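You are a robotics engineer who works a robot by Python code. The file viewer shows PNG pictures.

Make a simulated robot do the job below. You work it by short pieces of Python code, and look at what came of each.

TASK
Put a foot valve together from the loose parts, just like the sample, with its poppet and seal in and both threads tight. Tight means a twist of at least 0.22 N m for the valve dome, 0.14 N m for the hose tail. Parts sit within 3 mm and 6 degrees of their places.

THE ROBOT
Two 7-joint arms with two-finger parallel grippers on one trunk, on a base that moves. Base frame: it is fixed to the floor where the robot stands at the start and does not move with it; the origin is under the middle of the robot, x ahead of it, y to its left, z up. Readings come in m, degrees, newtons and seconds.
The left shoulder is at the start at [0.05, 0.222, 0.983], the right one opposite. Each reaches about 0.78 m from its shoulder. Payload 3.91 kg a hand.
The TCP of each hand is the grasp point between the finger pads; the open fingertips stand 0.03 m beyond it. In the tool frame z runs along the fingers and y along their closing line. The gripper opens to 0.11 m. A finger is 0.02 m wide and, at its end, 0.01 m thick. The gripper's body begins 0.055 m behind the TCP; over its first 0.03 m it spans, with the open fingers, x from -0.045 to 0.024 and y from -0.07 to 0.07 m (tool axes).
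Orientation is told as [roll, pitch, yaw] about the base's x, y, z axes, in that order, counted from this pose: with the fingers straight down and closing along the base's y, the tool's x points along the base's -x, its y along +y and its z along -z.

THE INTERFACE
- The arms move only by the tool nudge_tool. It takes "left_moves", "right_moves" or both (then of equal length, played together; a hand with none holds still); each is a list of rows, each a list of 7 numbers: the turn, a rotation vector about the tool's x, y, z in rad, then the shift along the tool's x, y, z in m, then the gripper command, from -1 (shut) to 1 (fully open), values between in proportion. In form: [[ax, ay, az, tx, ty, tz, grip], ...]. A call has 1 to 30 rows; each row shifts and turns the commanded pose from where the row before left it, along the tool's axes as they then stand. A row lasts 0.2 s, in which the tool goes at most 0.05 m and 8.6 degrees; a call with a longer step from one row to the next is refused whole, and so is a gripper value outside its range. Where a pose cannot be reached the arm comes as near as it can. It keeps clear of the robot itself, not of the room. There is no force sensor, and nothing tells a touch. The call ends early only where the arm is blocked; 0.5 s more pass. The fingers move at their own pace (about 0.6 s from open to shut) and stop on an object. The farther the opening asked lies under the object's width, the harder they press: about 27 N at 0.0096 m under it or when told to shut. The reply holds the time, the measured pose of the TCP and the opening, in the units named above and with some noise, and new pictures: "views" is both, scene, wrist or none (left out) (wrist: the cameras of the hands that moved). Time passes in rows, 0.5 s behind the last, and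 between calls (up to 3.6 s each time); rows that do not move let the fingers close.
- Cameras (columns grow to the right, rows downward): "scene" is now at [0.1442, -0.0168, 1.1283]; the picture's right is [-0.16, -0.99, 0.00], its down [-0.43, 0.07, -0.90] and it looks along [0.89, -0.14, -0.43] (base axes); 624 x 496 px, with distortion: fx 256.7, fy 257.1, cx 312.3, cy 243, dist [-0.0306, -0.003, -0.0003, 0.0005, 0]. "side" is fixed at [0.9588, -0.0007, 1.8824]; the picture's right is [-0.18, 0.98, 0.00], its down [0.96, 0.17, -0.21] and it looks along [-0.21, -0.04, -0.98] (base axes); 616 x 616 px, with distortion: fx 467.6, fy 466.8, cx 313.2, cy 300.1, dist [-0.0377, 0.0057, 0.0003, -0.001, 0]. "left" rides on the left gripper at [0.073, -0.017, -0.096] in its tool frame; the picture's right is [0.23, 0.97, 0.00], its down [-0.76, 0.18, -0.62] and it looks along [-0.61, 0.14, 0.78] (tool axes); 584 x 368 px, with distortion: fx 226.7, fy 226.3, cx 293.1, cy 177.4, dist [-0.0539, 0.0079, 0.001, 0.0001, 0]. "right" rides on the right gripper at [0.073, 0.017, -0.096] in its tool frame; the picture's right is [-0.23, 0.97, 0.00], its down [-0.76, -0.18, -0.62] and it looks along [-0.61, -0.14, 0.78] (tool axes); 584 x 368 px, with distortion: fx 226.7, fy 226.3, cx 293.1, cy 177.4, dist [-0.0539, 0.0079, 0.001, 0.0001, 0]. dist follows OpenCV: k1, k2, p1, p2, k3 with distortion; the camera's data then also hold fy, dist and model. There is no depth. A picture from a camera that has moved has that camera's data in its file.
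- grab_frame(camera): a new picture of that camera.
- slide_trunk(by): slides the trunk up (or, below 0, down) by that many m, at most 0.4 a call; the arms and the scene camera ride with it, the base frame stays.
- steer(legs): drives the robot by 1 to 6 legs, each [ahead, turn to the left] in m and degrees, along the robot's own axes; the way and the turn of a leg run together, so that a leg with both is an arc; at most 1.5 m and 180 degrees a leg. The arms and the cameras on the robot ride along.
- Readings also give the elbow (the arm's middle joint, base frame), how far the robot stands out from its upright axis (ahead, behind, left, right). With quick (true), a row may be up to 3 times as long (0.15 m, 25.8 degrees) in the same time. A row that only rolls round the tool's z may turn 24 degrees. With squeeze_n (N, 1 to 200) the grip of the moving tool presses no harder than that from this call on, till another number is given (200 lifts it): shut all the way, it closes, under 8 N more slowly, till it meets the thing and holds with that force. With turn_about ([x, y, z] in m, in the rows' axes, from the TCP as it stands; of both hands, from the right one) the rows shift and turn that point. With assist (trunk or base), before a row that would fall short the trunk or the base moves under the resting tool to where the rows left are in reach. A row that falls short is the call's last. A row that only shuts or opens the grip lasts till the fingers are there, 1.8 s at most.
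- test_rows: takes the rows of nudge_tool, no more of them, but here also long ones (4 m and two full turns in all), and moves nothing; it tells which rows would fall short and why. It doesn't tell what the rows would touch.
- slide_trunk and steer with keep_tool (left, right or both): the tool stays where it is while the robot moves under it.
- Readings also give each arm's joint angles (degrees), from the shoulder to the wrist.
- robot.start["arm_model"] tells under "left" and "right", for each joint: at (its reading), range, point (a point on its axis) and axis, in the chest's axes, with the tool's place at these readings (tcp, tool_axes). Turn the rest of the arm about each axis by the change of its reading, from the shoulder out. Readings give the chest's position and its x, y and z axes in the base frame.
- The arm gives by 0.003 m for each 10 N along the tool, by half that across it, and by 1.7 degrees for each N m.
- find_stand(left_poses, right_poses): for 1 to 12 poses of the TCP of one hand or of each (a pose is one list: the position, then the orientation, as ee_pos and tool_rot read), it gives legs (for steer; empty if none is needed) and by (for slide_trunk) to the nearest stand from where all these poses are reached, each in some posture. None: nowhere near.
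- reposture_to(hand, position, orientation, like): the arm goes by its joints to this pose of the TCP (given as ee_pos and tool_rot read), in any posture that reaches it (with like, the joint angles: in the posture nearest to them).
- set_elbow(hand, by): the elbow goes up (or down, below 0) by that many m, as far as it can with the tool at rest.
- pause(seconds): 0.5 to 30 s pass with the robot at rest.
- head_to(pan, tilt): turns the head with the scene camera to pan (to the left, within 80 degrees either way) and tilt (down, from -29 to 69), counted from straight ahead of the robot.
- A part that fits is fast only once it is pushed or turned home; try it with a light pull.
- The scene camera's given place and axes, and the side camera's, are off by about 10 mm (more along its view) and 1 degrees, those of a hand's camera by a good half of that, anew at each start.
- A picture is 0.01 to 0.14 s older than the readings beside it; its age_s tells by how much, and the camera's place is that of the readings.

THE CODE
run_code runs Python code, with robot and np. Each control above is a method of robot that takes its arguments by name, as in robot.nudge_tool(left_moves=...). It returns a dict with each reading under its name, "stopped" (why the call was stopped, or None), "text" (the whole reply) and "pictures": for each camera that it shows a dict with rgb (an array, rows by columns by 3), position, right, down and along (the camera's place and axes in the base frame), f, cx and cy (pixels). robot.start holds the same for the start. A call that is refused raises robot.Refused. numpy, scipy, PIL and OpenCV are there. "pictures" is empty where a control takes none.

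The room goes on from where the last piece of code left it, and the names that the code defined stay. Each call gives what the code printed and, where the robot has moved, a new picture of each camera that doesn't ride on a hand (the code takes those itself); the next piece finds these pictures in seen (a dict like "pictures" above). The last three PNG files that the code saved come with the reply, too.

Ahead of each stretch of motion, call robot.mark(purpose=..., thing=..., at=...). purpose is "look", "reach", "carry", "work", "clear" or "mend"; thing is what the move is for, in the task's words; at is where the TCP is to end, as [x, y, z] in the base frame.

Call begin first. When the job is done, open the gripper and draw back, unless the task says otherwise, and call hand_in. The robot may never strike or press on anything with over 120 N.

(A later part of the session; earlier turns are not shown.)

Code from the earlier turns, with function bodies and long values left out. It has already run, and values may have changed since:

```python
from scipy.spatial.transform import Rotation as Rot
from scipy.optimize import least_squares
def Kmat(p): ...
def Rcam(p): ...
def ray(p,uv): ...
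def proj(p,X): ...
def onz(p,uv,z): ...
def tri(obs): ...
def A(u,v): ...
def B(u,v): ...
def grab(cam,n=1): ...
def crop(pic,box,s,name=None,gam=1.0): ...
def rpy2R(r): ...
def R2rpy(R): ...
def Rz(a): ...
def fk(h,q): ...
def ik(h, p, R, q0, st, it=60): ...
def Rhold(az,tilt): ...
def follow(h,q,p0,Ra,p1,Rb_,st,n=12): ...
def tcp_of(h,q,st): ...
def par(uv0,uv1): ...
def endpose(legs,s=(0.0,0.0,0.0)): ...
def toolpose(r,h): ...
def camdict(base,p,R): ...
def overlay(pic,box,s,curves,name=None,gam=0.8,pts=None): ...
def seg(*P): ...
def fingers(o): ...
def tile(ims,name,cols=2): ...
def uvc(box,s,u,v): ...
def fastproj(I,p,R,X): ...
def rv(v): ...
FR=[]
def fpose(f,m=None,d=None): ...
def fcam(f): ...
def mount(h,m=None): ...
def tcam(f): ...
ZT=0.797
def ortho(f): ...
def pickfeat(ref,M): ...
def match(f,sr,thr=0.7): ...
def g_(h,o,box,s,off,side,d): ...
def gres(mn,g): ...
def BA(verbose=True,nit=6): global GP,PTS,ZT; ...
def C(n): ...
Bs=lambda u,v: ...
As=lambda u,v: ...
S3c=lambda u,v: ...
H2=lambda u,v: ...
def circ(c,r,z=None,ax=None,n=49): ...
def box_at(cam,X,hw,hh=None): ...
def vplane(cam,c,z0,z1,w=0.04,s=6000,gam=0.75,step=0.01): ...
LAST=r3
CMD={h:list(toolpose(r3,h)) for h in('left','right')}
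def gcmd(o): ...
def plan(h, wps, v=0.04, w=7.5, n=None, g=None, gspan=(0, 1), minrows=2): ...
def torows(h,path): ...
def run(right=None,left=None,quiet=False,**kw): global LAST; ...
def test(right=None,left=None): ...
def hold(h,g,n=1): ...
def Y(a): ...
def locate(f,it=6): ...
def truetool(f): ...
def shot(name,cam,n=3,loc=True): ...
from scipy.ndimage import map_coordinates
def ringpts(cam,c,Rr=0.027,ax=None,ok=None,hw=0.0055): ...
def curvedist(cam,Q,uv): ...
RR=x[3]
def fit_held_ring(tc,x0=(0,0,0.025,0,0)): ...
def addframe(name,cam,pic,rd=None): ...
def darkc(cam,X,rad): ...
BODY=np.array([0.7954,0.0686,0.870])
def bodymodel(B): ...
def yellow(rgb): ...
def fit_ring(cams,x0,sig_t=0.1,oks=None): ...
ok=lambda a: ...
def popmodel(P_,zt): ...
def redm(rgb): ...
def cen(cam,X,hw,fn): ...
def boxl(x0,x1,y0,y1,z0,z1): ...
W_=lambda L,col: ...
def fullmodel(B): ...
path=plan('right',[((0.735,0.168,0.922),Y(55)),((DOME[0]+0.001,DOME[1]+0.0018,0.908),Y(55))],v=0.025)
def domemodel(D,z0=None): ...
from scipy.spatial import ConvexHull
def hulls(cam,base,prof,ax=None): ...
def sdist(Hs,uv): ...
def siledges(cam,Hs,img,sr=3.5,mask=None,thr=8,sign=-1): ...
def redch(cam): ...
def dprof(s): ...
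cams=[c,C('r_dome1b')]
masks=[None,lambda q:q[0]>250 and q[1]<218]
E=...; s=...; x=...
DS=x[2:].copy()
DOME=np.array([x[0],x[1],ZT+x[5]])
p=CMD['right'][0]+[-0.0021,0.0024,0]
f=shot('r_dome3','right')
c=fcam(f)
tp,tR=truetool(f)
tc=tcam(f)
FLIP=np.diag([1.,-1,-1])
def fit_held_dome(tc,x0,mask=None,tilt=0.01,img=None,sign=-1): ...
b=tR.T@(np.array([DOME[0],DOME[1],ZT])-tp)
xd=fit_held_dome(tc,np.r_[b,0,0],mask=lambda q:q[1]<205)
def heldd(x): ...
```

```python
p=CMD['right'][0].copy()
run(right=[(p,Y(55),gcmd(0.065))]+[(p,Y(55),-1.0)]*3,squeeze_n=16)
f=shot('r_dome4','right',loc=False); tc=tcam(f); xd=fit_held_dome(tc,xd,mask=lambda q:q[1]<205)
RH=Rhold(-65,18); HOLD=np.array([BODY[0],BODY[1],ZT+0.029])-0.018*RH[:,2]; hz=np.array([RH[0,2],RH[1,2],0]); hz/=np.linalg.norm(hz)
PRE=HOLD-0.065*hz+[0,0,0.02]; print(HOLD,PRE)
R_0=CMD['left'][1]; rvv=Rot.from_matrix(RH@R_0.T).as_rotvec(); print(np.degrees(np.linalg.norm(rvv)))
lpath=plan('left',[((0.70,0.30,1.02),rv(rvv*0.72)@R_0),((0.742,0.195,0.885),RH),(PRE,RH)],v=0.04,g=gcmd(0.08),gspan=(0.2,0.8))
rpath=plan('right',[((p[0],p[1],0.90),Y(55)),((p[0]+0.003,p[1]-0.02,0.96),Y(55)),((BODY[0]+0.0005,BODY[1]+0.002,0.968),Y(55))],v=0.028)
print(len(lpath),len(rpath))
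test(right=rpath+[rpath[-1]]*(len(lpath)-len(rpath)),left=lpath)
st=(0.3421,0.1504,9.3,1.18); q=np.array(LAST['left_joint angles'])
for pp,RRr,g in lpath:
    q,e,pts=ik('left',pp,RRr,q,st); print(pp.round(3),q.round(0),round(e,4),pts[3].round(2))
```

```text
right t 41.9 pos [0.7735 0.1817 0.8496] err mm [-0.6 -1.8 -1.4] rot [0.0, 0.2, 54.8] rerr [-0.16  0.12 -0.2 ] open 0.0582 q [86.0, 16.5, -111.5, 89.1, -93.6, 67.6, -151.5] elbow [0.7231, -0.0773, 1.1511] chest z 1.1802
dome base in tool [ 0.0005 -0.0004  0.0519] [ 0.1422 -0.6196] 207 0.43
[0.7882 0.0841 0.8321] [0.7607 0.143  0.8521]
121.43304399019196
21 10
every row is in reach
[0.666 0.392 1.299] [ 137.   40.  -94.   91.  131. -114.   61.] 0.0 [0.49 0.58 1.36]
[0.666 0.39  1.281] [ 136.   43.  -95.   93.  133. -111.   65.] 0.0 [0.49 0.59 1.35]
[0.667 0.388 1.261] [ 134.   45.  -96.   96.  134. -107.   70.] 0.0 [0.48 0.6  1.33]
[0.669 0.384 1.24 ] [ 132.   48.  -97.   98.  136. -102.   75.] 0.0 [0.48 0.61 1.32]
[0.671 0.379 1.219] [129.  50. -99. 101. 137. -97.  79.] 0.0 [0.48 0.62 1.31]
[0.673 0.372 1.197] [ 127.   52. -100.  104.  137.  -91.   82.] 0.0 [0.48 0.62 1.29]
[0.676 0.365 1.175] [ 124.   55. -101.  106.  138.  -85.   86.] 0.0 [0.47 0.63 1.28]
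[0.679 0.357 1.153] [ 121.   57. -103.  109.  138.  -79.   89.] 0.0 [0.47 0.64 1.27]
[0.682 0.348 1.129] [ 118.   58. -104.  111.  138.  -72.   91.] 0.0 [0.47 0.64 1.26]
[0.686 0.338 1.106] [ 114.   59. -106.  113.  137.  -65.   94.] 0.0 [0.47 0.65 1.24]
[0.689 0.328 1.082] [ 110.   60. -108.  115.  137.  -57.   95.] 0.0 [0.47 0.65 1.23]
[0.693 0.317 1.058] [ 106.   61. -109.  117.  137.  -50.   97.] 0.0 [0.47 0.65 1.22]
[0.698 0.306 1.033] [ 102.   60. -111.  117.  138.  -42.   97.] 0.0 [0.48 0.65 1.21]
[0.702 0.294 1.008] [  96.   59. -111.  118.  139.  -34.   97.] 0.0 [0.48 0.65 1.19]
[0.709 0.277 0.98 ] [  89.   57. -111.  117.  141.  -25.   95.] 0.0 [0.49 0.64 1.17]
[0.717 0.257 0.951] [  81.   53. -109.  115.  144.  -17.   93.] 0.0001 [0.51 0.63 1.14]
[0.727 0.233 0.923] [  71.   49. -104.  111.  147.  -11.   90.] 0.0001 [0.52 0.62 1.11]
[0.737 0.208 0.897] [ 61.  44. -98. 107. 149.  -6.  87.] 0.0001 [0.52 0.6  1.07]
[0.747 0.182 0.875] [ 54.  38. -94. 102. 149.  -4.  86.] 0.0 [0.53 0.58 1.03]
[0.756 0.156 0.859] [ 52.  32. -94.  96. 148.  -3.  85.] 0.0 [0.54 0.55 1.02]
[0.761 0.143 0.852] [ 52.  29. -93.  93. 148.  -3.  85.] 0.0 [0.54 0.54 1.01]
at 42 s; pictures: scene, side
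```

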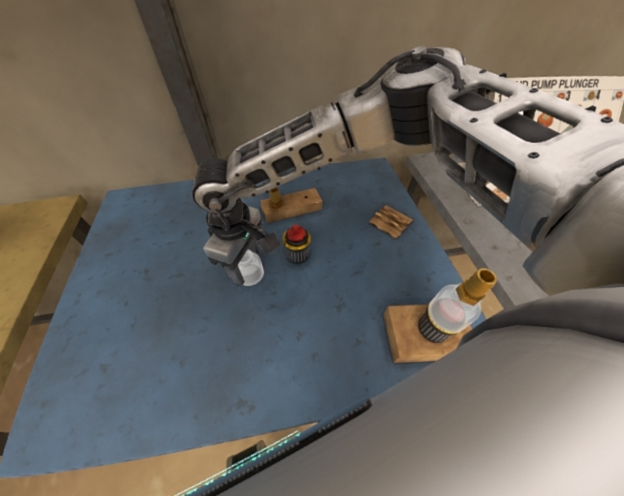

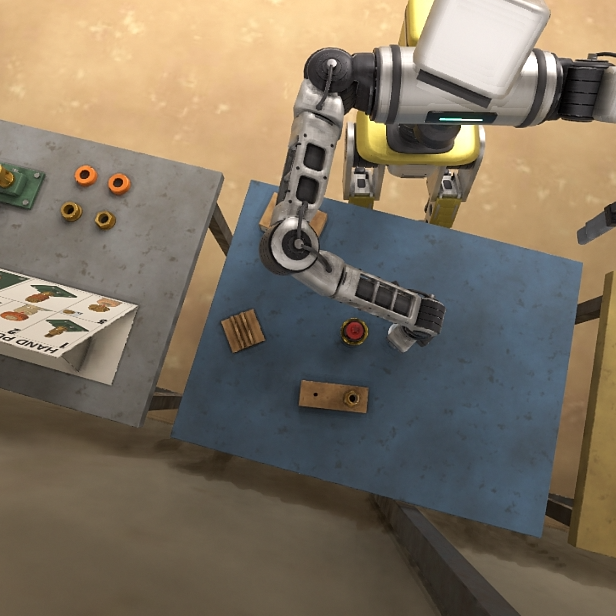

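```python
robot.mark(purpose="carry",thing="valve dome",at=[BODY[0],BODY[1],0.92])
rpath=plan('right',[((p[0],p[1],0.90),Y(55)),((p[0]+0.003,p[1]-0.02,0.96),Y(55)),((BODY[0]+0.0005,BODY[1]+0.002,0.968),Y(55))],v=0.022)
run(right=rpath,left=lpath)
fl=shot('l_h1','left'); cl=fcam(fl); f=shot('r_dome5','right'); c=fcam(f)
overlay(cl,(0,0,584,368),2,fullmodel(BODY),'a.png',gam=0.8)
overlay(c,(0,0,584,368),2,fullmodel(BODY),'b.png',gam=0.8)
```

```text
right t 46.6 pos [0.7962 0.0694 0.967 ] err mm [ 0.3 -1.2 -1. ] rot [0.0, 0.2, 54.8] rerr [-0.16  0.12 -0.2 ] open 0.0582 q [100.1, 39.2, -107.3, 103.9, -84.8, 77.9, -162.6] elbow [0.69, -0.1929, 1.217] chest z 1.1806
left t 46.6 pos [0.7608 0.1423 0.8508] err mm [ 0.1 -0.7 -1.3] rot [0.1, 71.9, 114.9] rerr [ 0.08  0.07 -0.2 ] open 0.0801 q [51.2, 28.8, -92.6, 93.0, 139.5, -3.2, 92.9] elbow [0.5436, 0.5362, 1.0106] chest z 1.1806
l_h1 nobs 32 dev mm [ 0.8  1.8 -0.6] [ 0.02 -0.03  0.05] rms 0.54 true tool [0.7616 0.1443 0.8507] [ -0.2   71.92 114.75] -cmd [ 0.9  1.3 -1.4]
r_dome5 nobs 37 dev mm [ 0.6 -1.5 -0.1] [ 0.01  0.   -0.09] rms 0.73 true tool [0.7966 0.0686 0.9675] [ 0.02  0.08 54.74] -cmd [ 0.7 -2.  -0.5]
at 47 s; pictures: scene, side, a.png, b.png
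```

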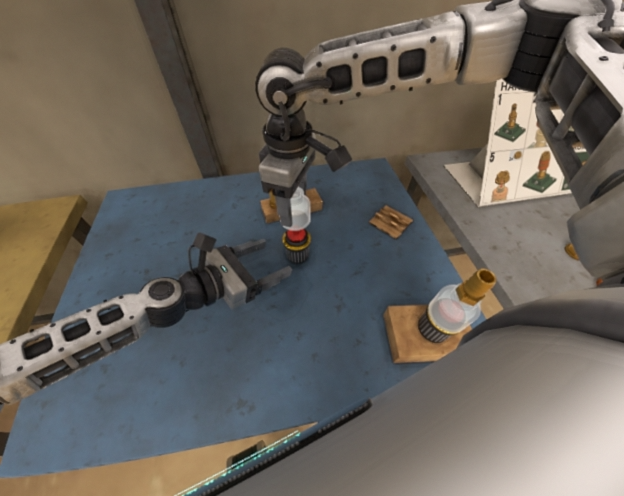

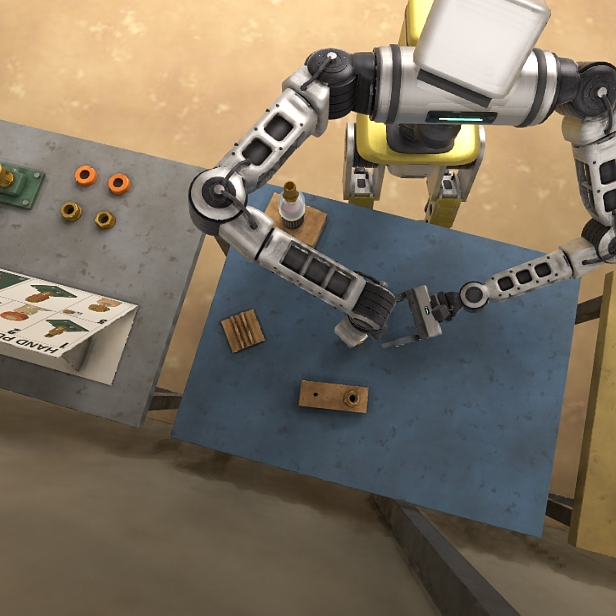

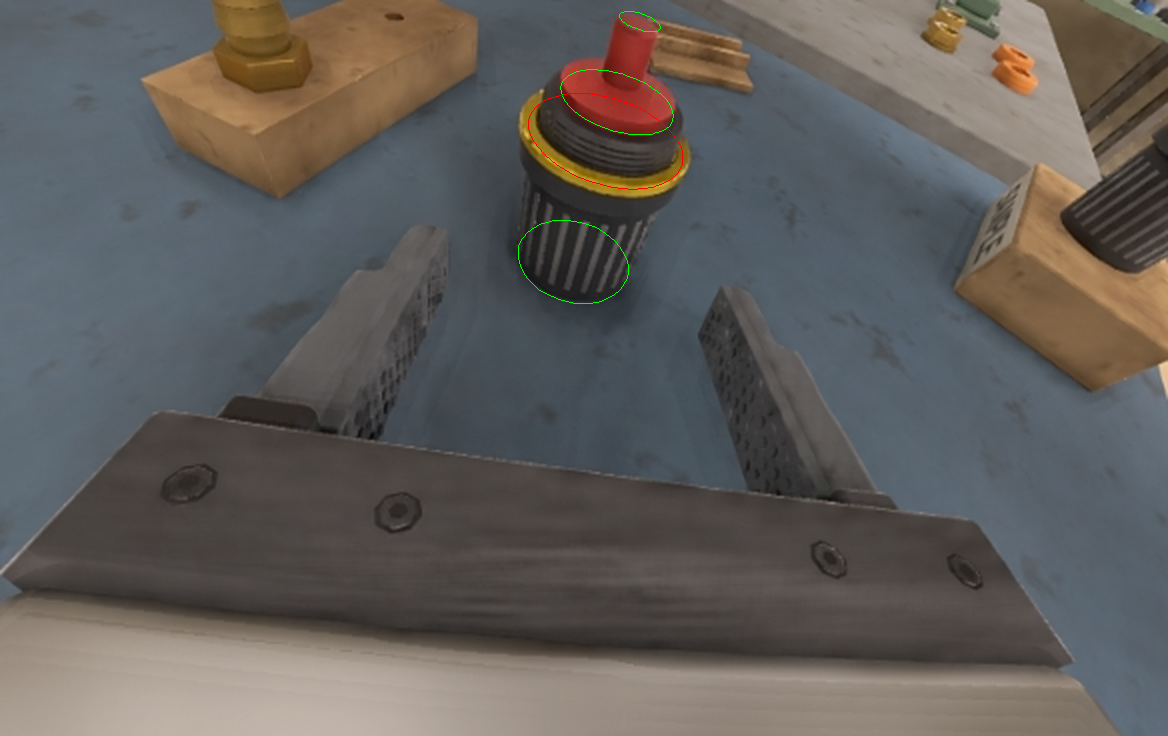

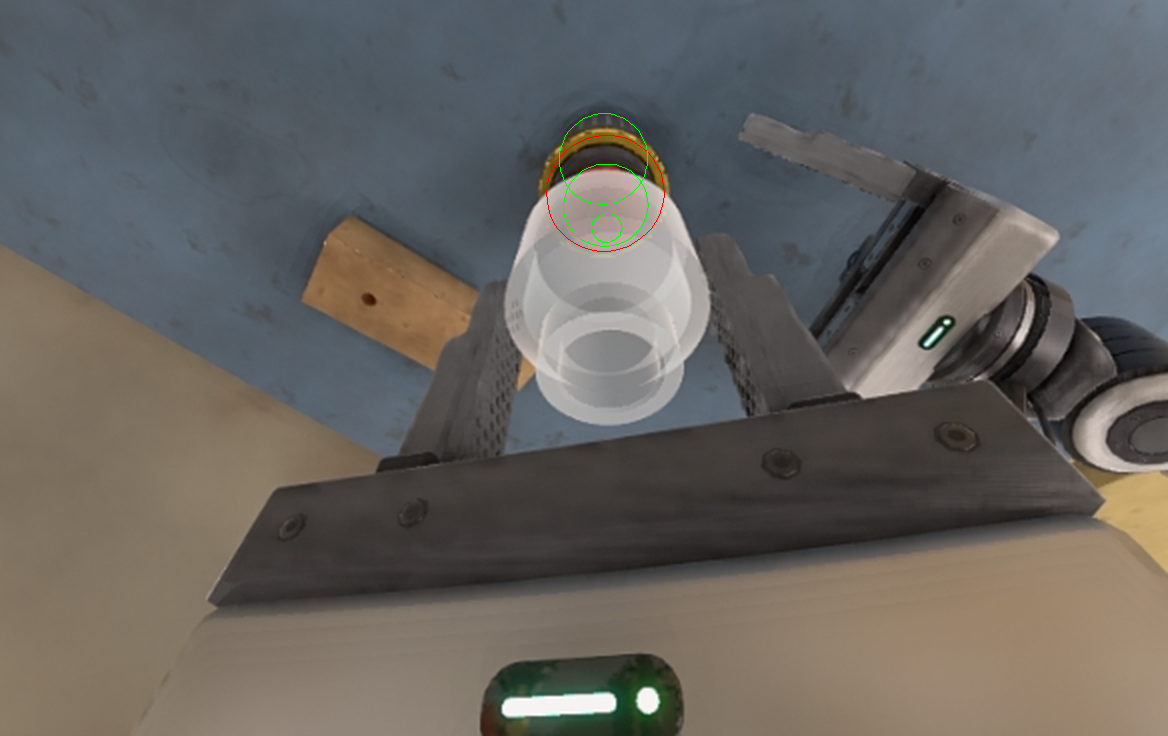

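```python
keep={'side0','sc0','sc1','sc2','sc3','left0','left1','left3','right0','right1','right3','r_ring1','r_body1','r_body5','r_pop1','r_pop4','r_pop7','r_dome1b','r_dome2','r_dome5','l_h1'}
ALL=list(FR); FR[:]=[f for f in ALL if f['name'] in keep]
BA(2); FR[:]=ALL
def G(n): return [f for f in FR if f['name']==n][-1]
cl=C('l_h1'); c1=C('r_dome1b')
x=fit_ring([cl,c1],[BODY[0],BODY[1],0.8575],0.05,oks=[lambda a:40<a<190,lambda a:80<a<240])
print(truetool(G('l_h1')), mount('right')[0], mount('left')[0])
overlay(cl,(240,0,360,160),7,fullmodel(x),'a.png',gam=0.6)
```

```text
scene [ 6.2  3.  -2.6] [ 0.31  0.25 -0.05] sd [1.1 1.1 1.2] [0.09 0.09 0.09]
side [ 1.8  0.4 -2. ] [-0.16  0.29  0.11] sd [1.2 1.4 0.9] [0.07 0.06 0.04]
left [0.4 0.2 7.8] [-0.49  0.26  0.44] sd [0.1 0.3 0.6] [0.05 0.05 0.05]
right [-3.9  3.4 -1.9] [-0.04 -1.    0.06] sd [0.1 0.3 0.6] [0.04 0.04 0.04]
ZT 0.7995813069203505 0.0006322024429486287 GP [ 0.0094  0.0298  0.0008  0.0233 -0.0641  0.0251  0.0457] grip res 2.3 0.79
  l_h1 32 0.12 [0.4 0.6 0.1] [ 0.02 -0.    0.01]
  r_dome5 37 0.18 [ 0.2 -0.7  0.1] [ 0.02  0.01 -0.1 ]
ring [0.7952 0.0681 0.8598] [-0.6562 -0.899 ] [29, 31] 0.37839979994797157
(array([0.7611, 0.1431, 0.8514]), array([[ 0.1302, -0.907 ,  0.4004],
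       [-0.2818, -0.4211, -0.8621],
       [ 0.9506, -0.0006, -0.3104]])) [ 0.0724  0.0129 -0.0996] [ 0.0682 -0.0155 -0.0901]
at 47 s; pictures: a.png
```

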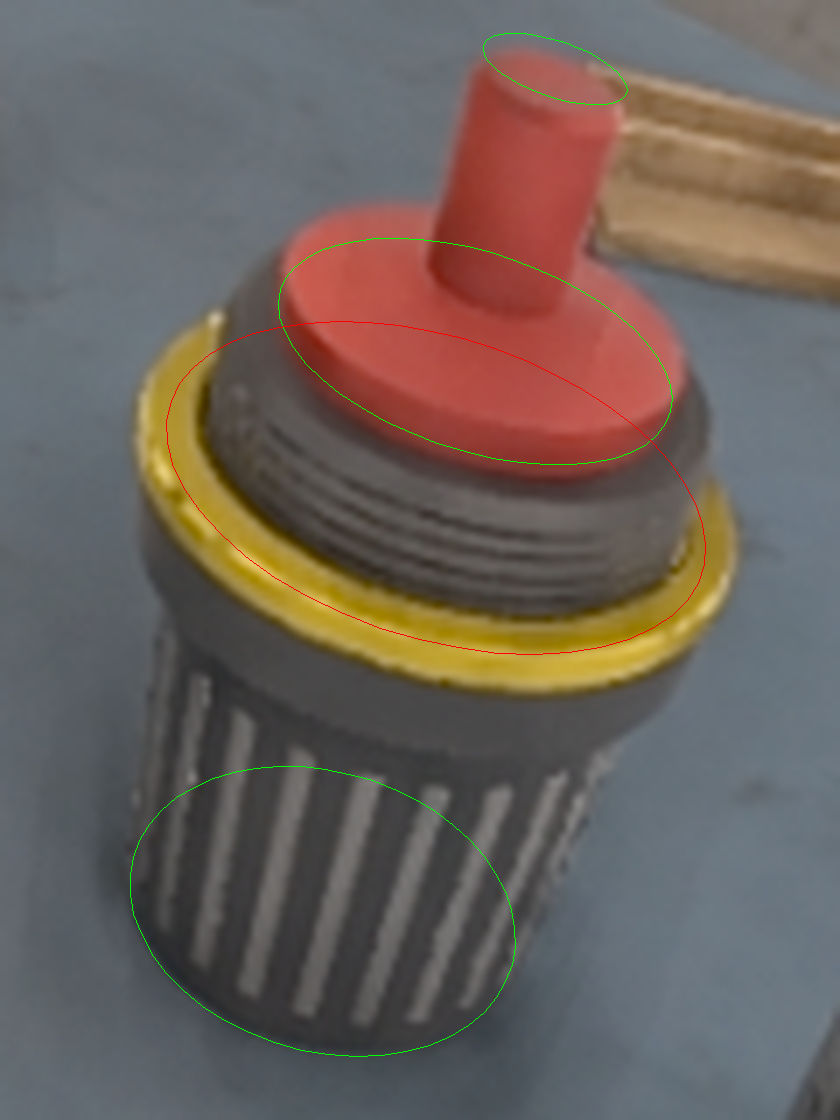

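```python
_gres=gres
def gres(mn,g):
    o=_gres(mn,g); return o[:-3]+[(g[0]-0.0095)/0.001,(g[1]-0.03)/0.0008,g[2]/0.001]
def reBA(extra=(),v=2):
    keep.update(extra); ALL=list(FR); FR[:]=[f for f in ALL if f['name'] in keep]
    try: BA(v)
    finally: FR[:]=ALL
reBA()
cl=C('l_h1'); c1=C('r_dome1b')
x=fit_ring([cl,c1],[BODY[0],BODY[1],0.86],0.01,oks=[lambda a:40<a<190,lambda a:80<a<240])
print(truetool(G('l_h1'))[0],CMD['left'][0],truetool(G('r_dome5'))[0],CMD['right'][0], mount('right')[0], mount('left')[0])
xd=fit_held_dome(tcam(G('r_dome4')),xd,mask=lambda q:q[1]<205)
print(tri([(C(n),darkc(C(n),np.array([BODY[0],BODY[1],0.865]),0.007)) for n in ['r_body1','side0','right3','left3','sc3']]))
```

```text
scene [ 6.3  2.7 -3.3] [ 0.31  0.25 -0.05] sd [1.1 1.1 1.2] [0.09 0.09 0.09]
side [ 1.8 -0.1 -2.5] [-0.16  0.29  0.11] sd [1.2 1.4 1. ] [0.07 0.06 0.04]
left [0.4 0.2 7. ] [-0.5   0.26  0.44] sd [0.1 0.3 0.7] [0.05 0.05 0.05]
right [-3.9  3.5 -2.7] [-0.04 -1.01  0.06] sd [0.1 0.3 0.7] [0.04 0.04 0.04]
ZT 0.8002349970260179 0.0007031589581511439 GP [ 0.0094  0.03    0.0012  0.0234 -0.0646  0.0252  0.046 ] grip res 2.3 0.74
  l_h1 32 0.12 [0.2 0.2 0.1] [0.01 0.   0.  ]
  r_dome5 37 0.18 [ 0.2 -0.4  0.1] [ 0.03  0.01 -0.09]
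ring [0.7948 0.0681 0.8604] [-0.4187 -0.6262] [29, 31] 0.41486765385394736
[0.7608 0.1426 0.8514] [0.7607 0.143  0.8521] [0.7962 0.0697 0.9677] [0.7959 0.0706 0.968 ] [ 0.0729  0.013  -0.1003] [ 0.0687 -0.0156 -0.0907]
dome base in tool [ 0.0019 -0.0001  0.0495] [ 0.162  -0.5751] 207 0.42
(array([0.7939, 0.0687, 0.8654]), [array([ 0.1, -0.4]), array([ 0.1, -0. ]), array([-0.3, -0.1]), array([0.2, 0.1]), array([-0.2, -0.2])])
at 47 s; pictures: none, as the robot has not moved
```

```python
BODY=np.array([0.7944,0.0684,ZT+0.072])
HOLD=np.array([BODY[0],BODY[1],ZT+0.029])-0.018*RH[:,2]+[0,0.0003,0.0007]
robot.mark(purpose="reach",thing="valve body",at=HOLD.tolist())
lpath=plan('left',[(HOLD-0.03*hz+[0,0,0.003],RH),(HOLD,RH)],v=0.016,g=gcmd(0.066),gspan=(0.5,1))
test(left=lpath); run(left=lpath)
fl=shot('l_h2','left'); cl=fcam(fl); tpl,tRl=truetool(fl)
overlay(cl,(170,10,430,240),5,fullmodel(BODY)+[(tpl+q@tRl.T,(255,255,0)) for q in fingers(fl['open'])],'a.png',gam=0.6)
print('body axis in left tool',tRl.T@(np.array([BODY[0],BODY[1],ZT+0.029])-tpl))
```

```text
every row is in reach
left t 48.0 pos [0.7877 0.0858 0.8347] err mm [ 0.5  1.6 -0.8] rot [0.2, 72.0, 115.2] rerr [-0.03  0.06  0.01] open 0.066 q [50.0, 16.1, -91.3, 79.6, 138.7, -4.2, 93.1] elbow [0.5628, 0.4766, 0.9941] chest z 1.1806
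l_h2 nobs 29 dev mm [ 0.6  0.6 -0.2] [-0.03 -0.01  0.01] rms 0.47 true tool [0.7882 0.0855 0.8348] [  0.27  72.05 115.3 ] -cmd [ 1.   1.3 -0.7]
body axis in left tool [0.0003 0.0016 0.019 ]
at 48 s; pictures: scene, side, a.png
```

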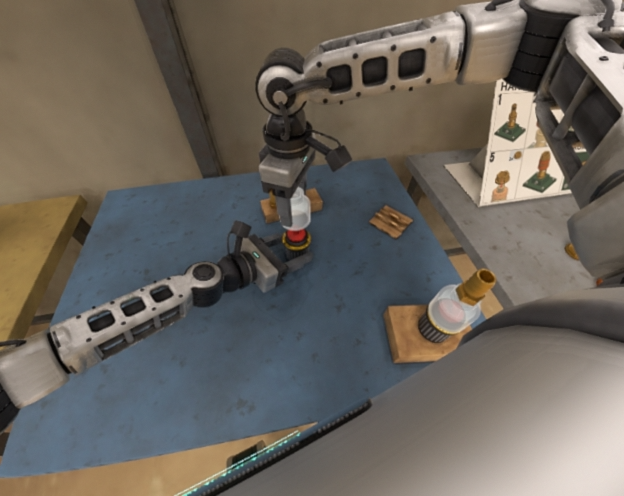

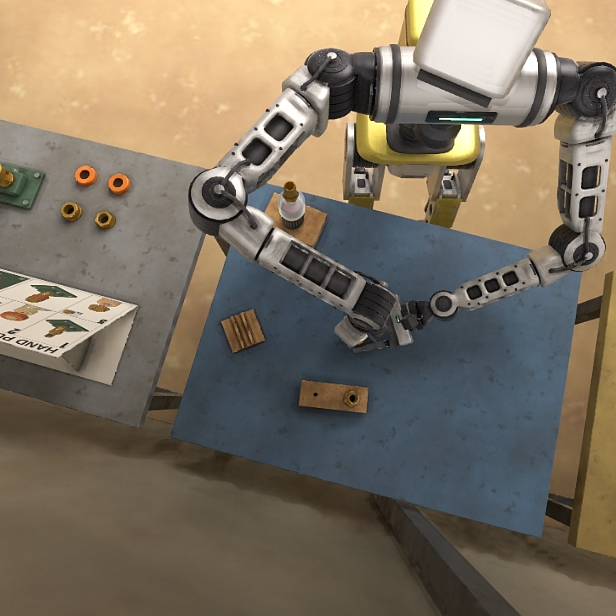

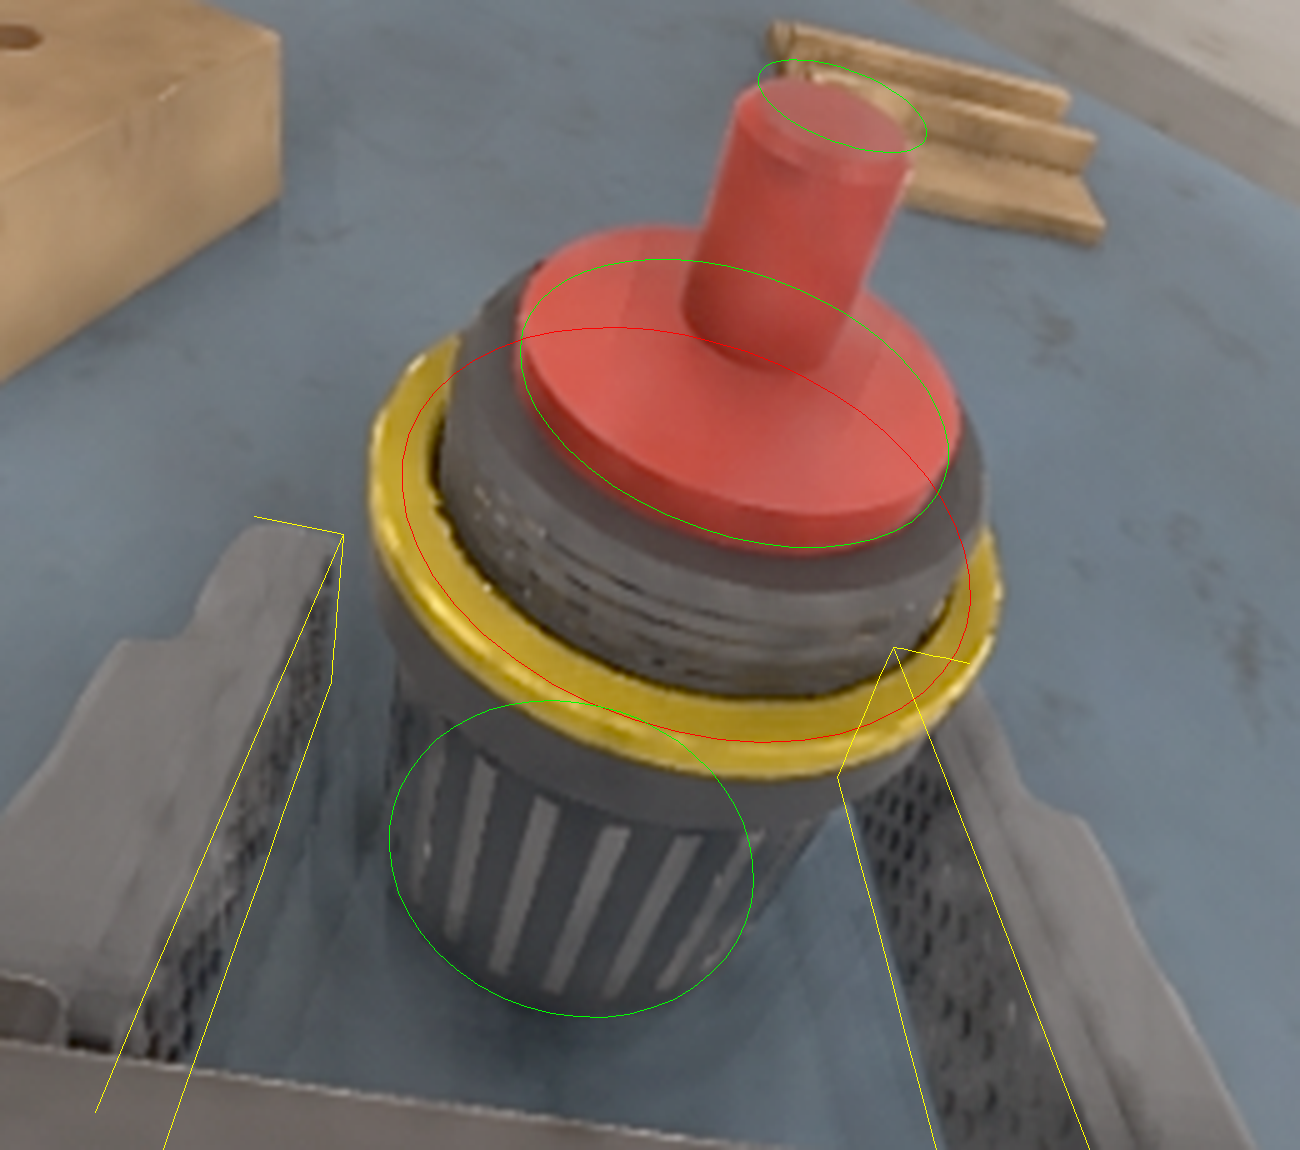

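```python
p=CMD['left'][0]+RH[:,1]*0.0013+hz*0.001
run(left=[(p,RH,gcmd(0.060)),(p,RH,gcmd(0.055)),(p,RH,gcmd(0.049))]+[(p,RH,-1.0)]*3,squeeze_n=200)
fl=shot('l_h3','left'); cl=fcam(fl); tpl,tRl=truetool(fl); f=shot('r_dome6','right'); c=fcam(f); tp,tR=truetool(f); fs=shot('sc_h3','scene'); cs=fcam(fs)
x=fit_ring([cl,c,cs],[BODY[0],BODY[1],0.86],0.02,oks=[lambda a:20<a<210,lambda a:160<a<310,lambda a:130<a<240])
def fullmodel(B): return [circ(B,0.0185,z=ZT+0.072),circ(B,0.0185,z=ZT+0.0755),circ(B,0.005,z=ZT+0.095),(circ(B,0.0218,z=ZT+0.072),(0,255,255)),(circ(B,RR,z=ZT+0.060),(255,0,0)),circ(B,0.025,z=ZT)]
overlay(cl,(200,10,400,230),5,fullmodel(x),'a.png',gam=0.6)
overlay(c,(255,45,350,135),10,fullmodel(x),'b.png',gam=0.6)
```

```text
left t 49.7 pos [0.788  0.0826 0.835 ] err mm [ 1.6 -0.2 -0.5] rot [0.2, 72.0, 115.3] rerr [-0.03  0.06  0.11] open 0.0512 q [50.1, 15.8, -91.6, 79.6, 138.7, -3.9, 93.2] elbow [0.566, 0.4758, 0.9941] chest z 1.1806
l_h3 nobs 28 dev mm [ 0.4  0.5 -0.1] [-0.08  0.05 -0.02] rms 0.48 true tool [0.7875 0.0834 0.835 ] [  0.29  72.06 115.32] -cmd [ 1.1  0.6 -0.5]
r_dome6 nobs 35 dev mm [ 0.1 -0.2  0.2] [-0.03  0.03 -0.09] rms 0.43 true tool [0.7961 0.0698 0.9677] [ 0.02  0.13 54.73] -cmd [ 0.2 -0.8 -0.3]
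sc_h3 nobs 140 dev mm [-0.4 -0.1 -1. ] [-0.02 -0.05 -0.01] rms 0.4 
ring [0.7948 0.0682 0.8601] [-0.4615  0.5084] [36, 28, 21] 0.7918170507133037
at 50 s; pictures: scene, side, a.png, b.png
```

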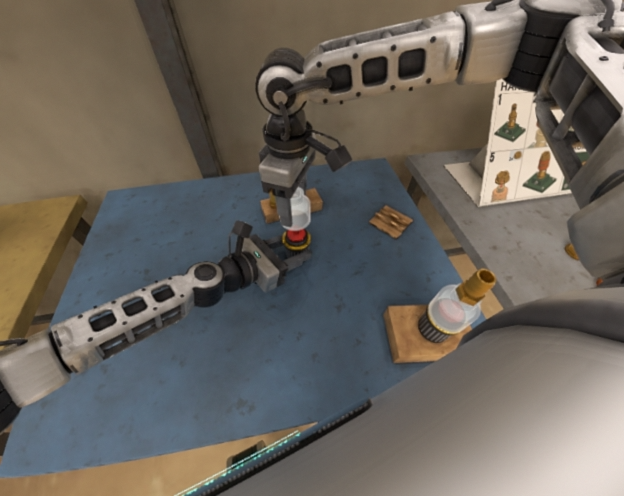

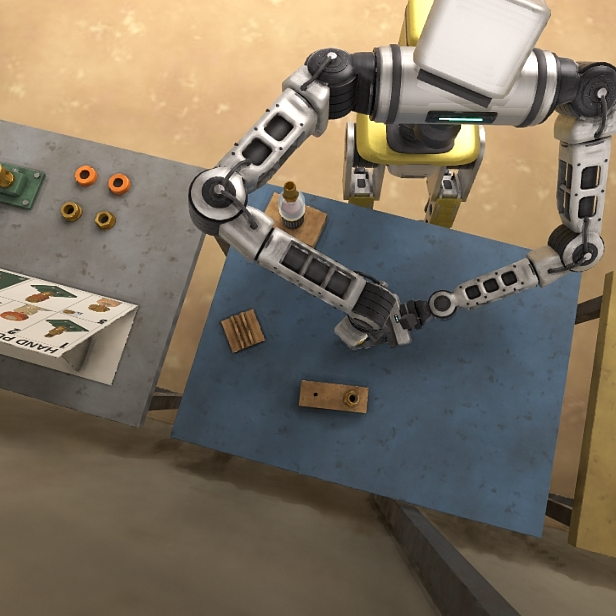

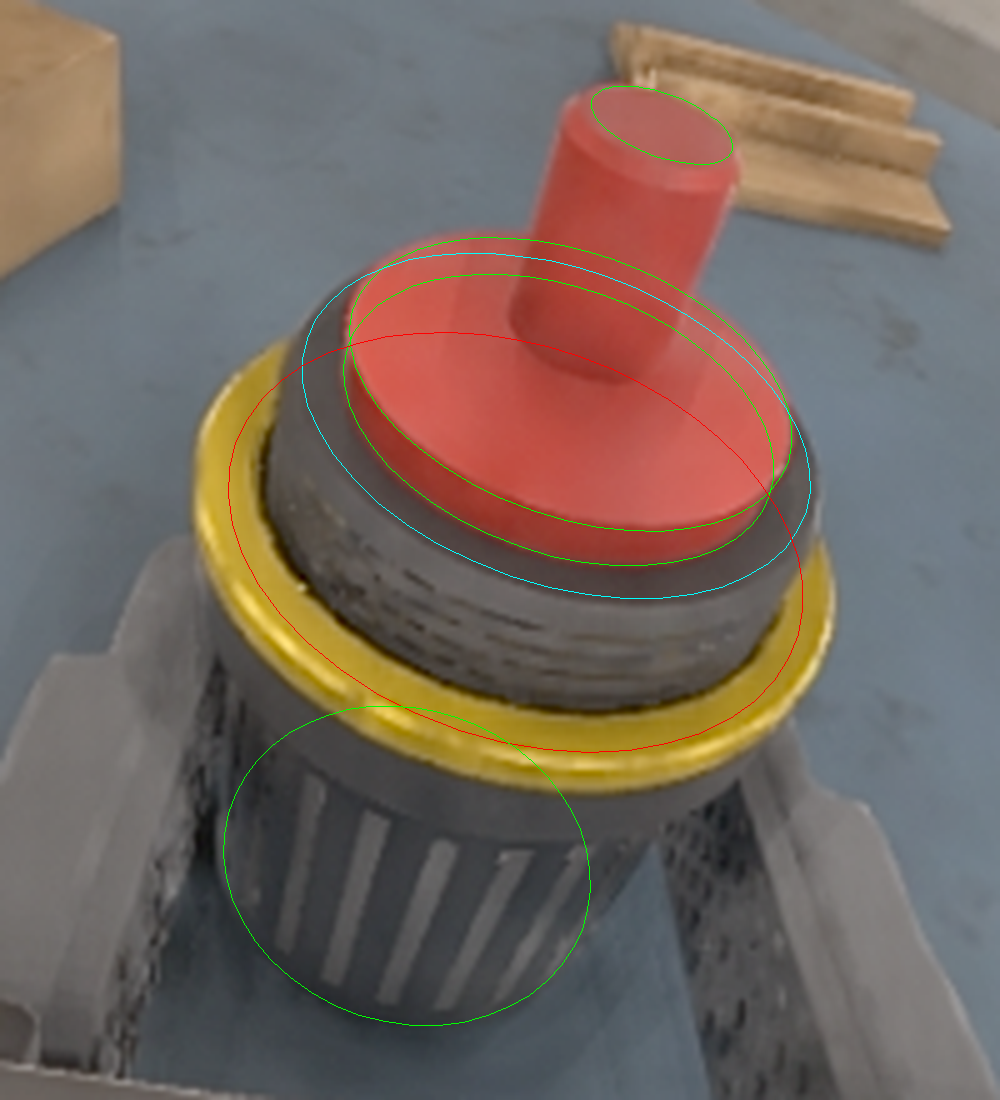

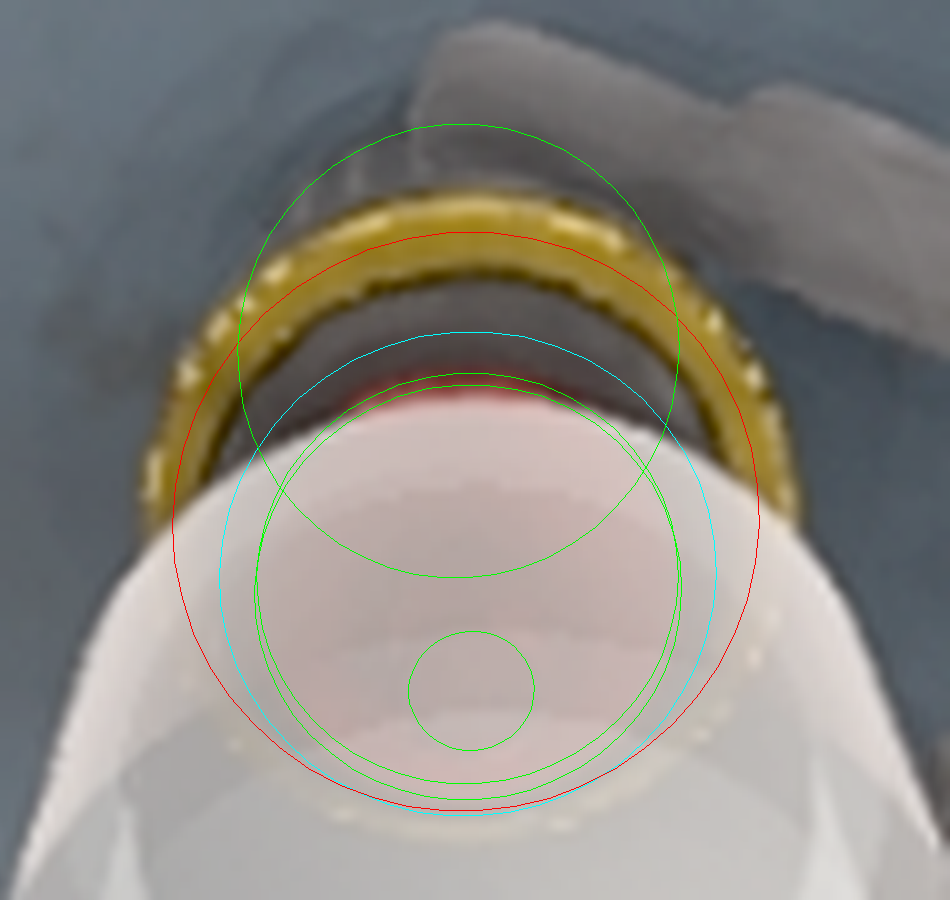

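```python
BODY=np.array([0.7948,0.0682,ZT+0.072])
robot.mark(purpose="carry",thing="valve dome",at=[BODY[0],BODY[1],0.92])
p=CMD['right'][0].copy(); p[2]=0.9255
run(right=plan('right',[(p,Y(55))],v=0.012))
fl=shot('l_d1','left'); cl=fcam(fl); f=shot('r_dome7','right'); c=fcam(f); tp,tR=truetool(f)
DT=np.array([0.0020,-0.0001,0.0495])
def domew(b,ax=None):
    ax=np.eye(3) if ax is None else ax
    return [(circ(b+ax[:,2]*z,r,ax=ax),(255,0,255)) for r,z in [(DS[0],0),(0.0245,0),(DS[0],DS[1]),(DS[2],DS[3])]]
b=tp+tR@DT; print('dome base',b)
overlay(cl,(200,0,420,200),6,domew(b)+[circ(BODY,0.0218)],'a.png',gam=0.8)
overlay(c,(225,50,385,220),6,domew(b)+[circ(BODY,RR,z=ZT+0.06)],'b.png',gam=0.8)
```

```text
right t 51.3 pos [0.7959 0.0681 0.9235] err mm [ 0.  -2.5 -2. ] rot [0.0, 0.1, 54.8] rerr [-0.08  0.06 -0.2 ] open 0.0582 q [95.2, 38.5, -109.4, 102.9, -89.5, 73.6, -161.9] elbow [0.695, -0.1906, 1.1979] chest z 1.1806
l_d1 nobs 15 dev mm [-0.3  0.2 -1.5] [-0.18  0.22  0.08] rms 1.22 true tool [0.7867 0.083  0.8337] [  0.95  72.07 116.04] -cmd [ 0.3  0.3 -1.8]
r_dome7 nobs 24 dev mm [-0.5  0.2 -0.4] [-0.03  0.07 -0.1 ] rms 0.69 true tool [0.7955 0.0689 0.9242] [ 0.05  0.11 54.71] -cmd [-0.4 -1.7 -1.3]
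dome base [0.7943 0.0671 0.8747]
at 51 s; pictures: scene, side, a.png, b.png
```

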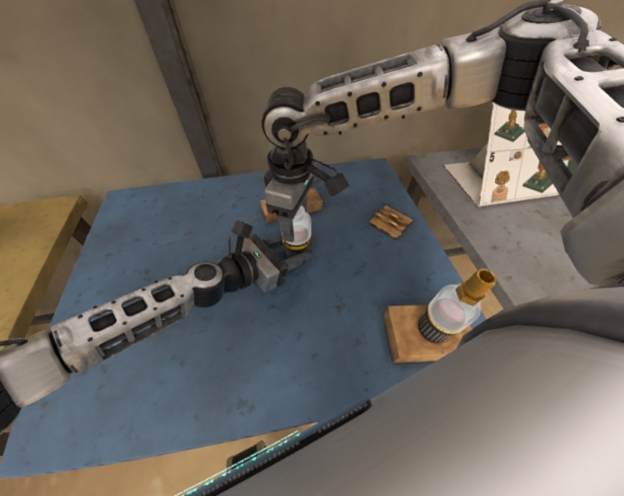

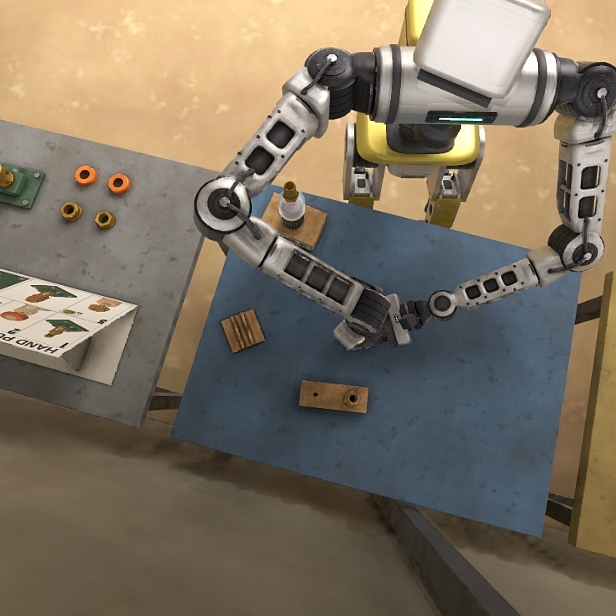

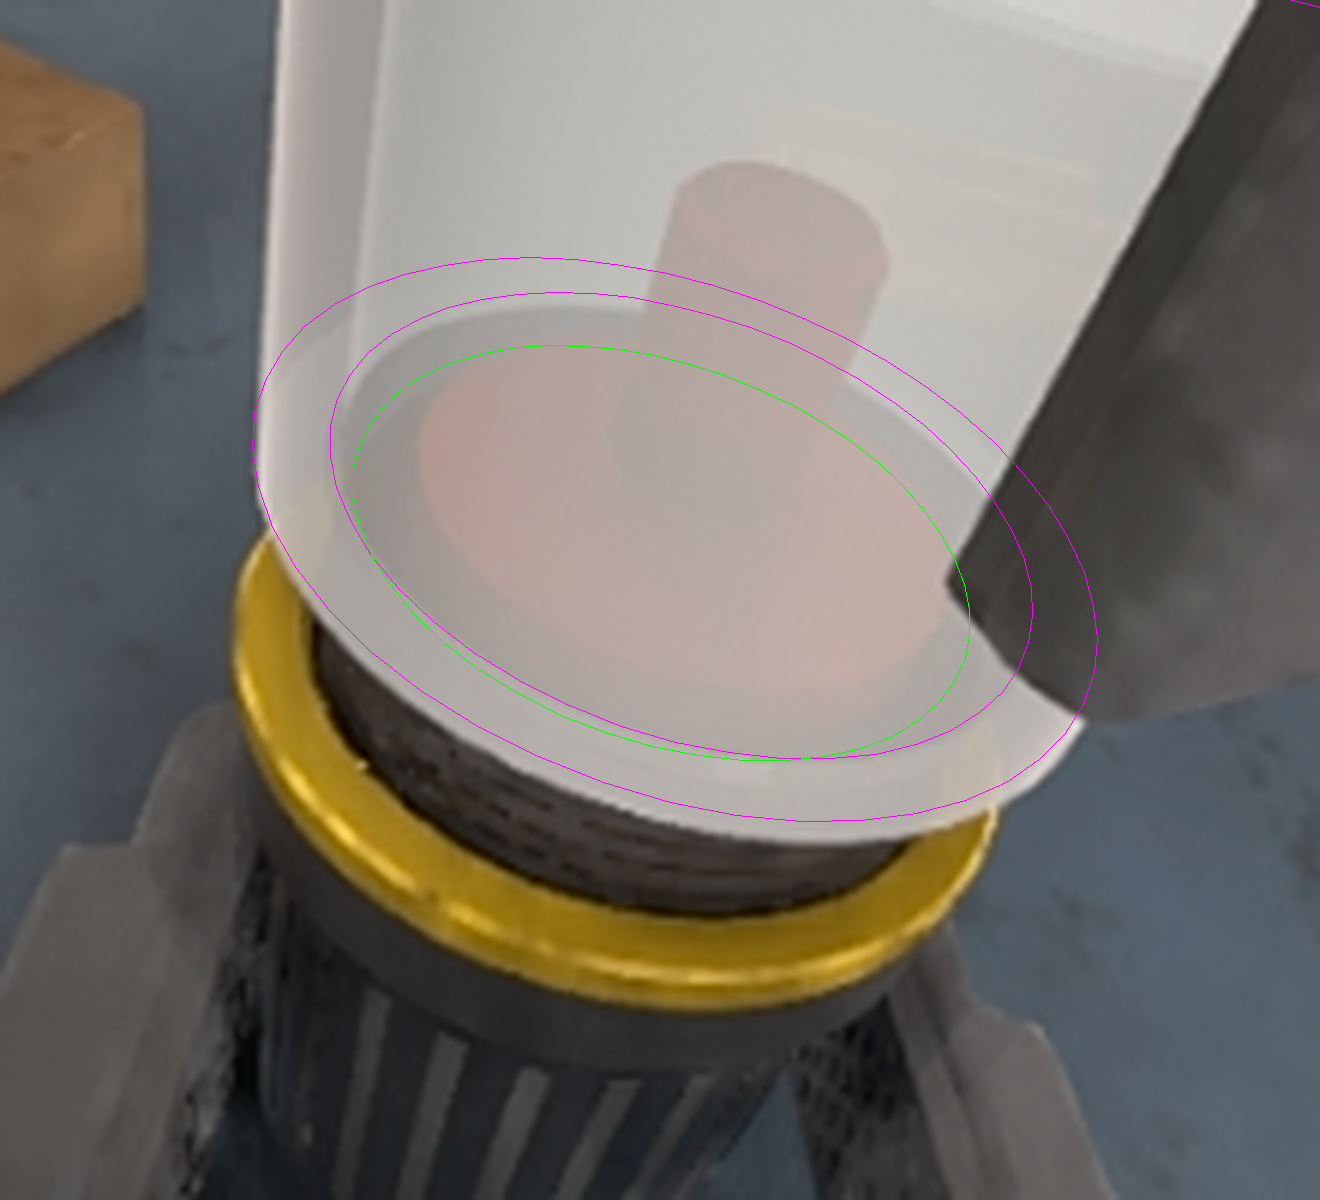

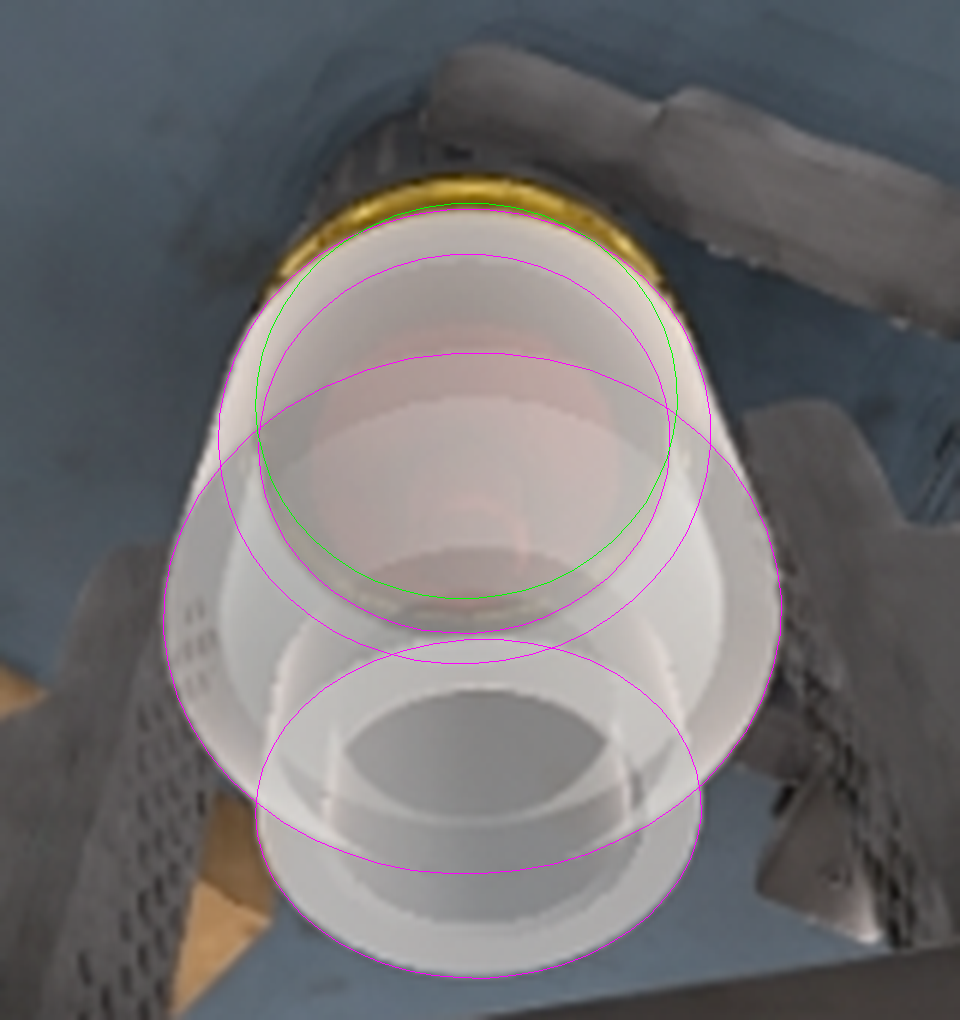

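```python
LP=fpose(G('l_h3'))
def lcam(n=3): return camdict(grab('left',n),*LP)
def bluech(cam): return cam['rgb'][...,2].astype(float)
def fit_dome_w(cl,b0,bR=None,tilt=0.004,mask=None,verbose=True):
    # dome base in the world, from the left camera's view of rim and wall (and the right hand's estimate, if given)
    x=np.r_[b0,0,0]; H=lambda x:hulls(cl,x[:3],dprof(DS)[:2],rv([x[3],x[4],0]))
    for it in range(3):
        E=siledges(cl,H(x),bluech(cl),sr=4.5,mask=mask or (lambda q:q[1]>4),thr=18)
        s=least_squares(lambda y:np.r_[sdist(H(y-1),E)/0.5,(y[3:]-1)/tilt,[] if bR is None else (y[:3]-1-bR)/0.0005],x+1,loss='soft_l1',x_scale=[1e-3]*3+[0.02]*2,diff_step=1e-5); x=s.x-1
    if verbose: print('dome (left cam)',x[:3],np.degrees(x[3:]).round(2),len(E),np.std(s.fun).round(2),'off mm',((x[:2]-BODY[:2])*1000).round(1))
    return x,E
cl=camdict(fl['pic'],*LP)
xw,E=fit_dome_w(cl,b,b,mask=lambda q:q[1]>4 and (q[0]<300 or q[1]>122))
overlay(cl,(200,0,420,200),6,domew(xw[:3],rv([xw[3],xw[4],0]))+[circ(BODY,0.0185,z=ZT+0.0755),circ(BODY,RR,z=ZT+0.06)],'a.png',gam=0.8)
```

```text
dome (left cam) [0.7944 0.0678 0.8749] [ 0.07 -0.04] 123 0.32 off mm [-0.4 -0.4]
at 51 s; pictures: a.png
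```

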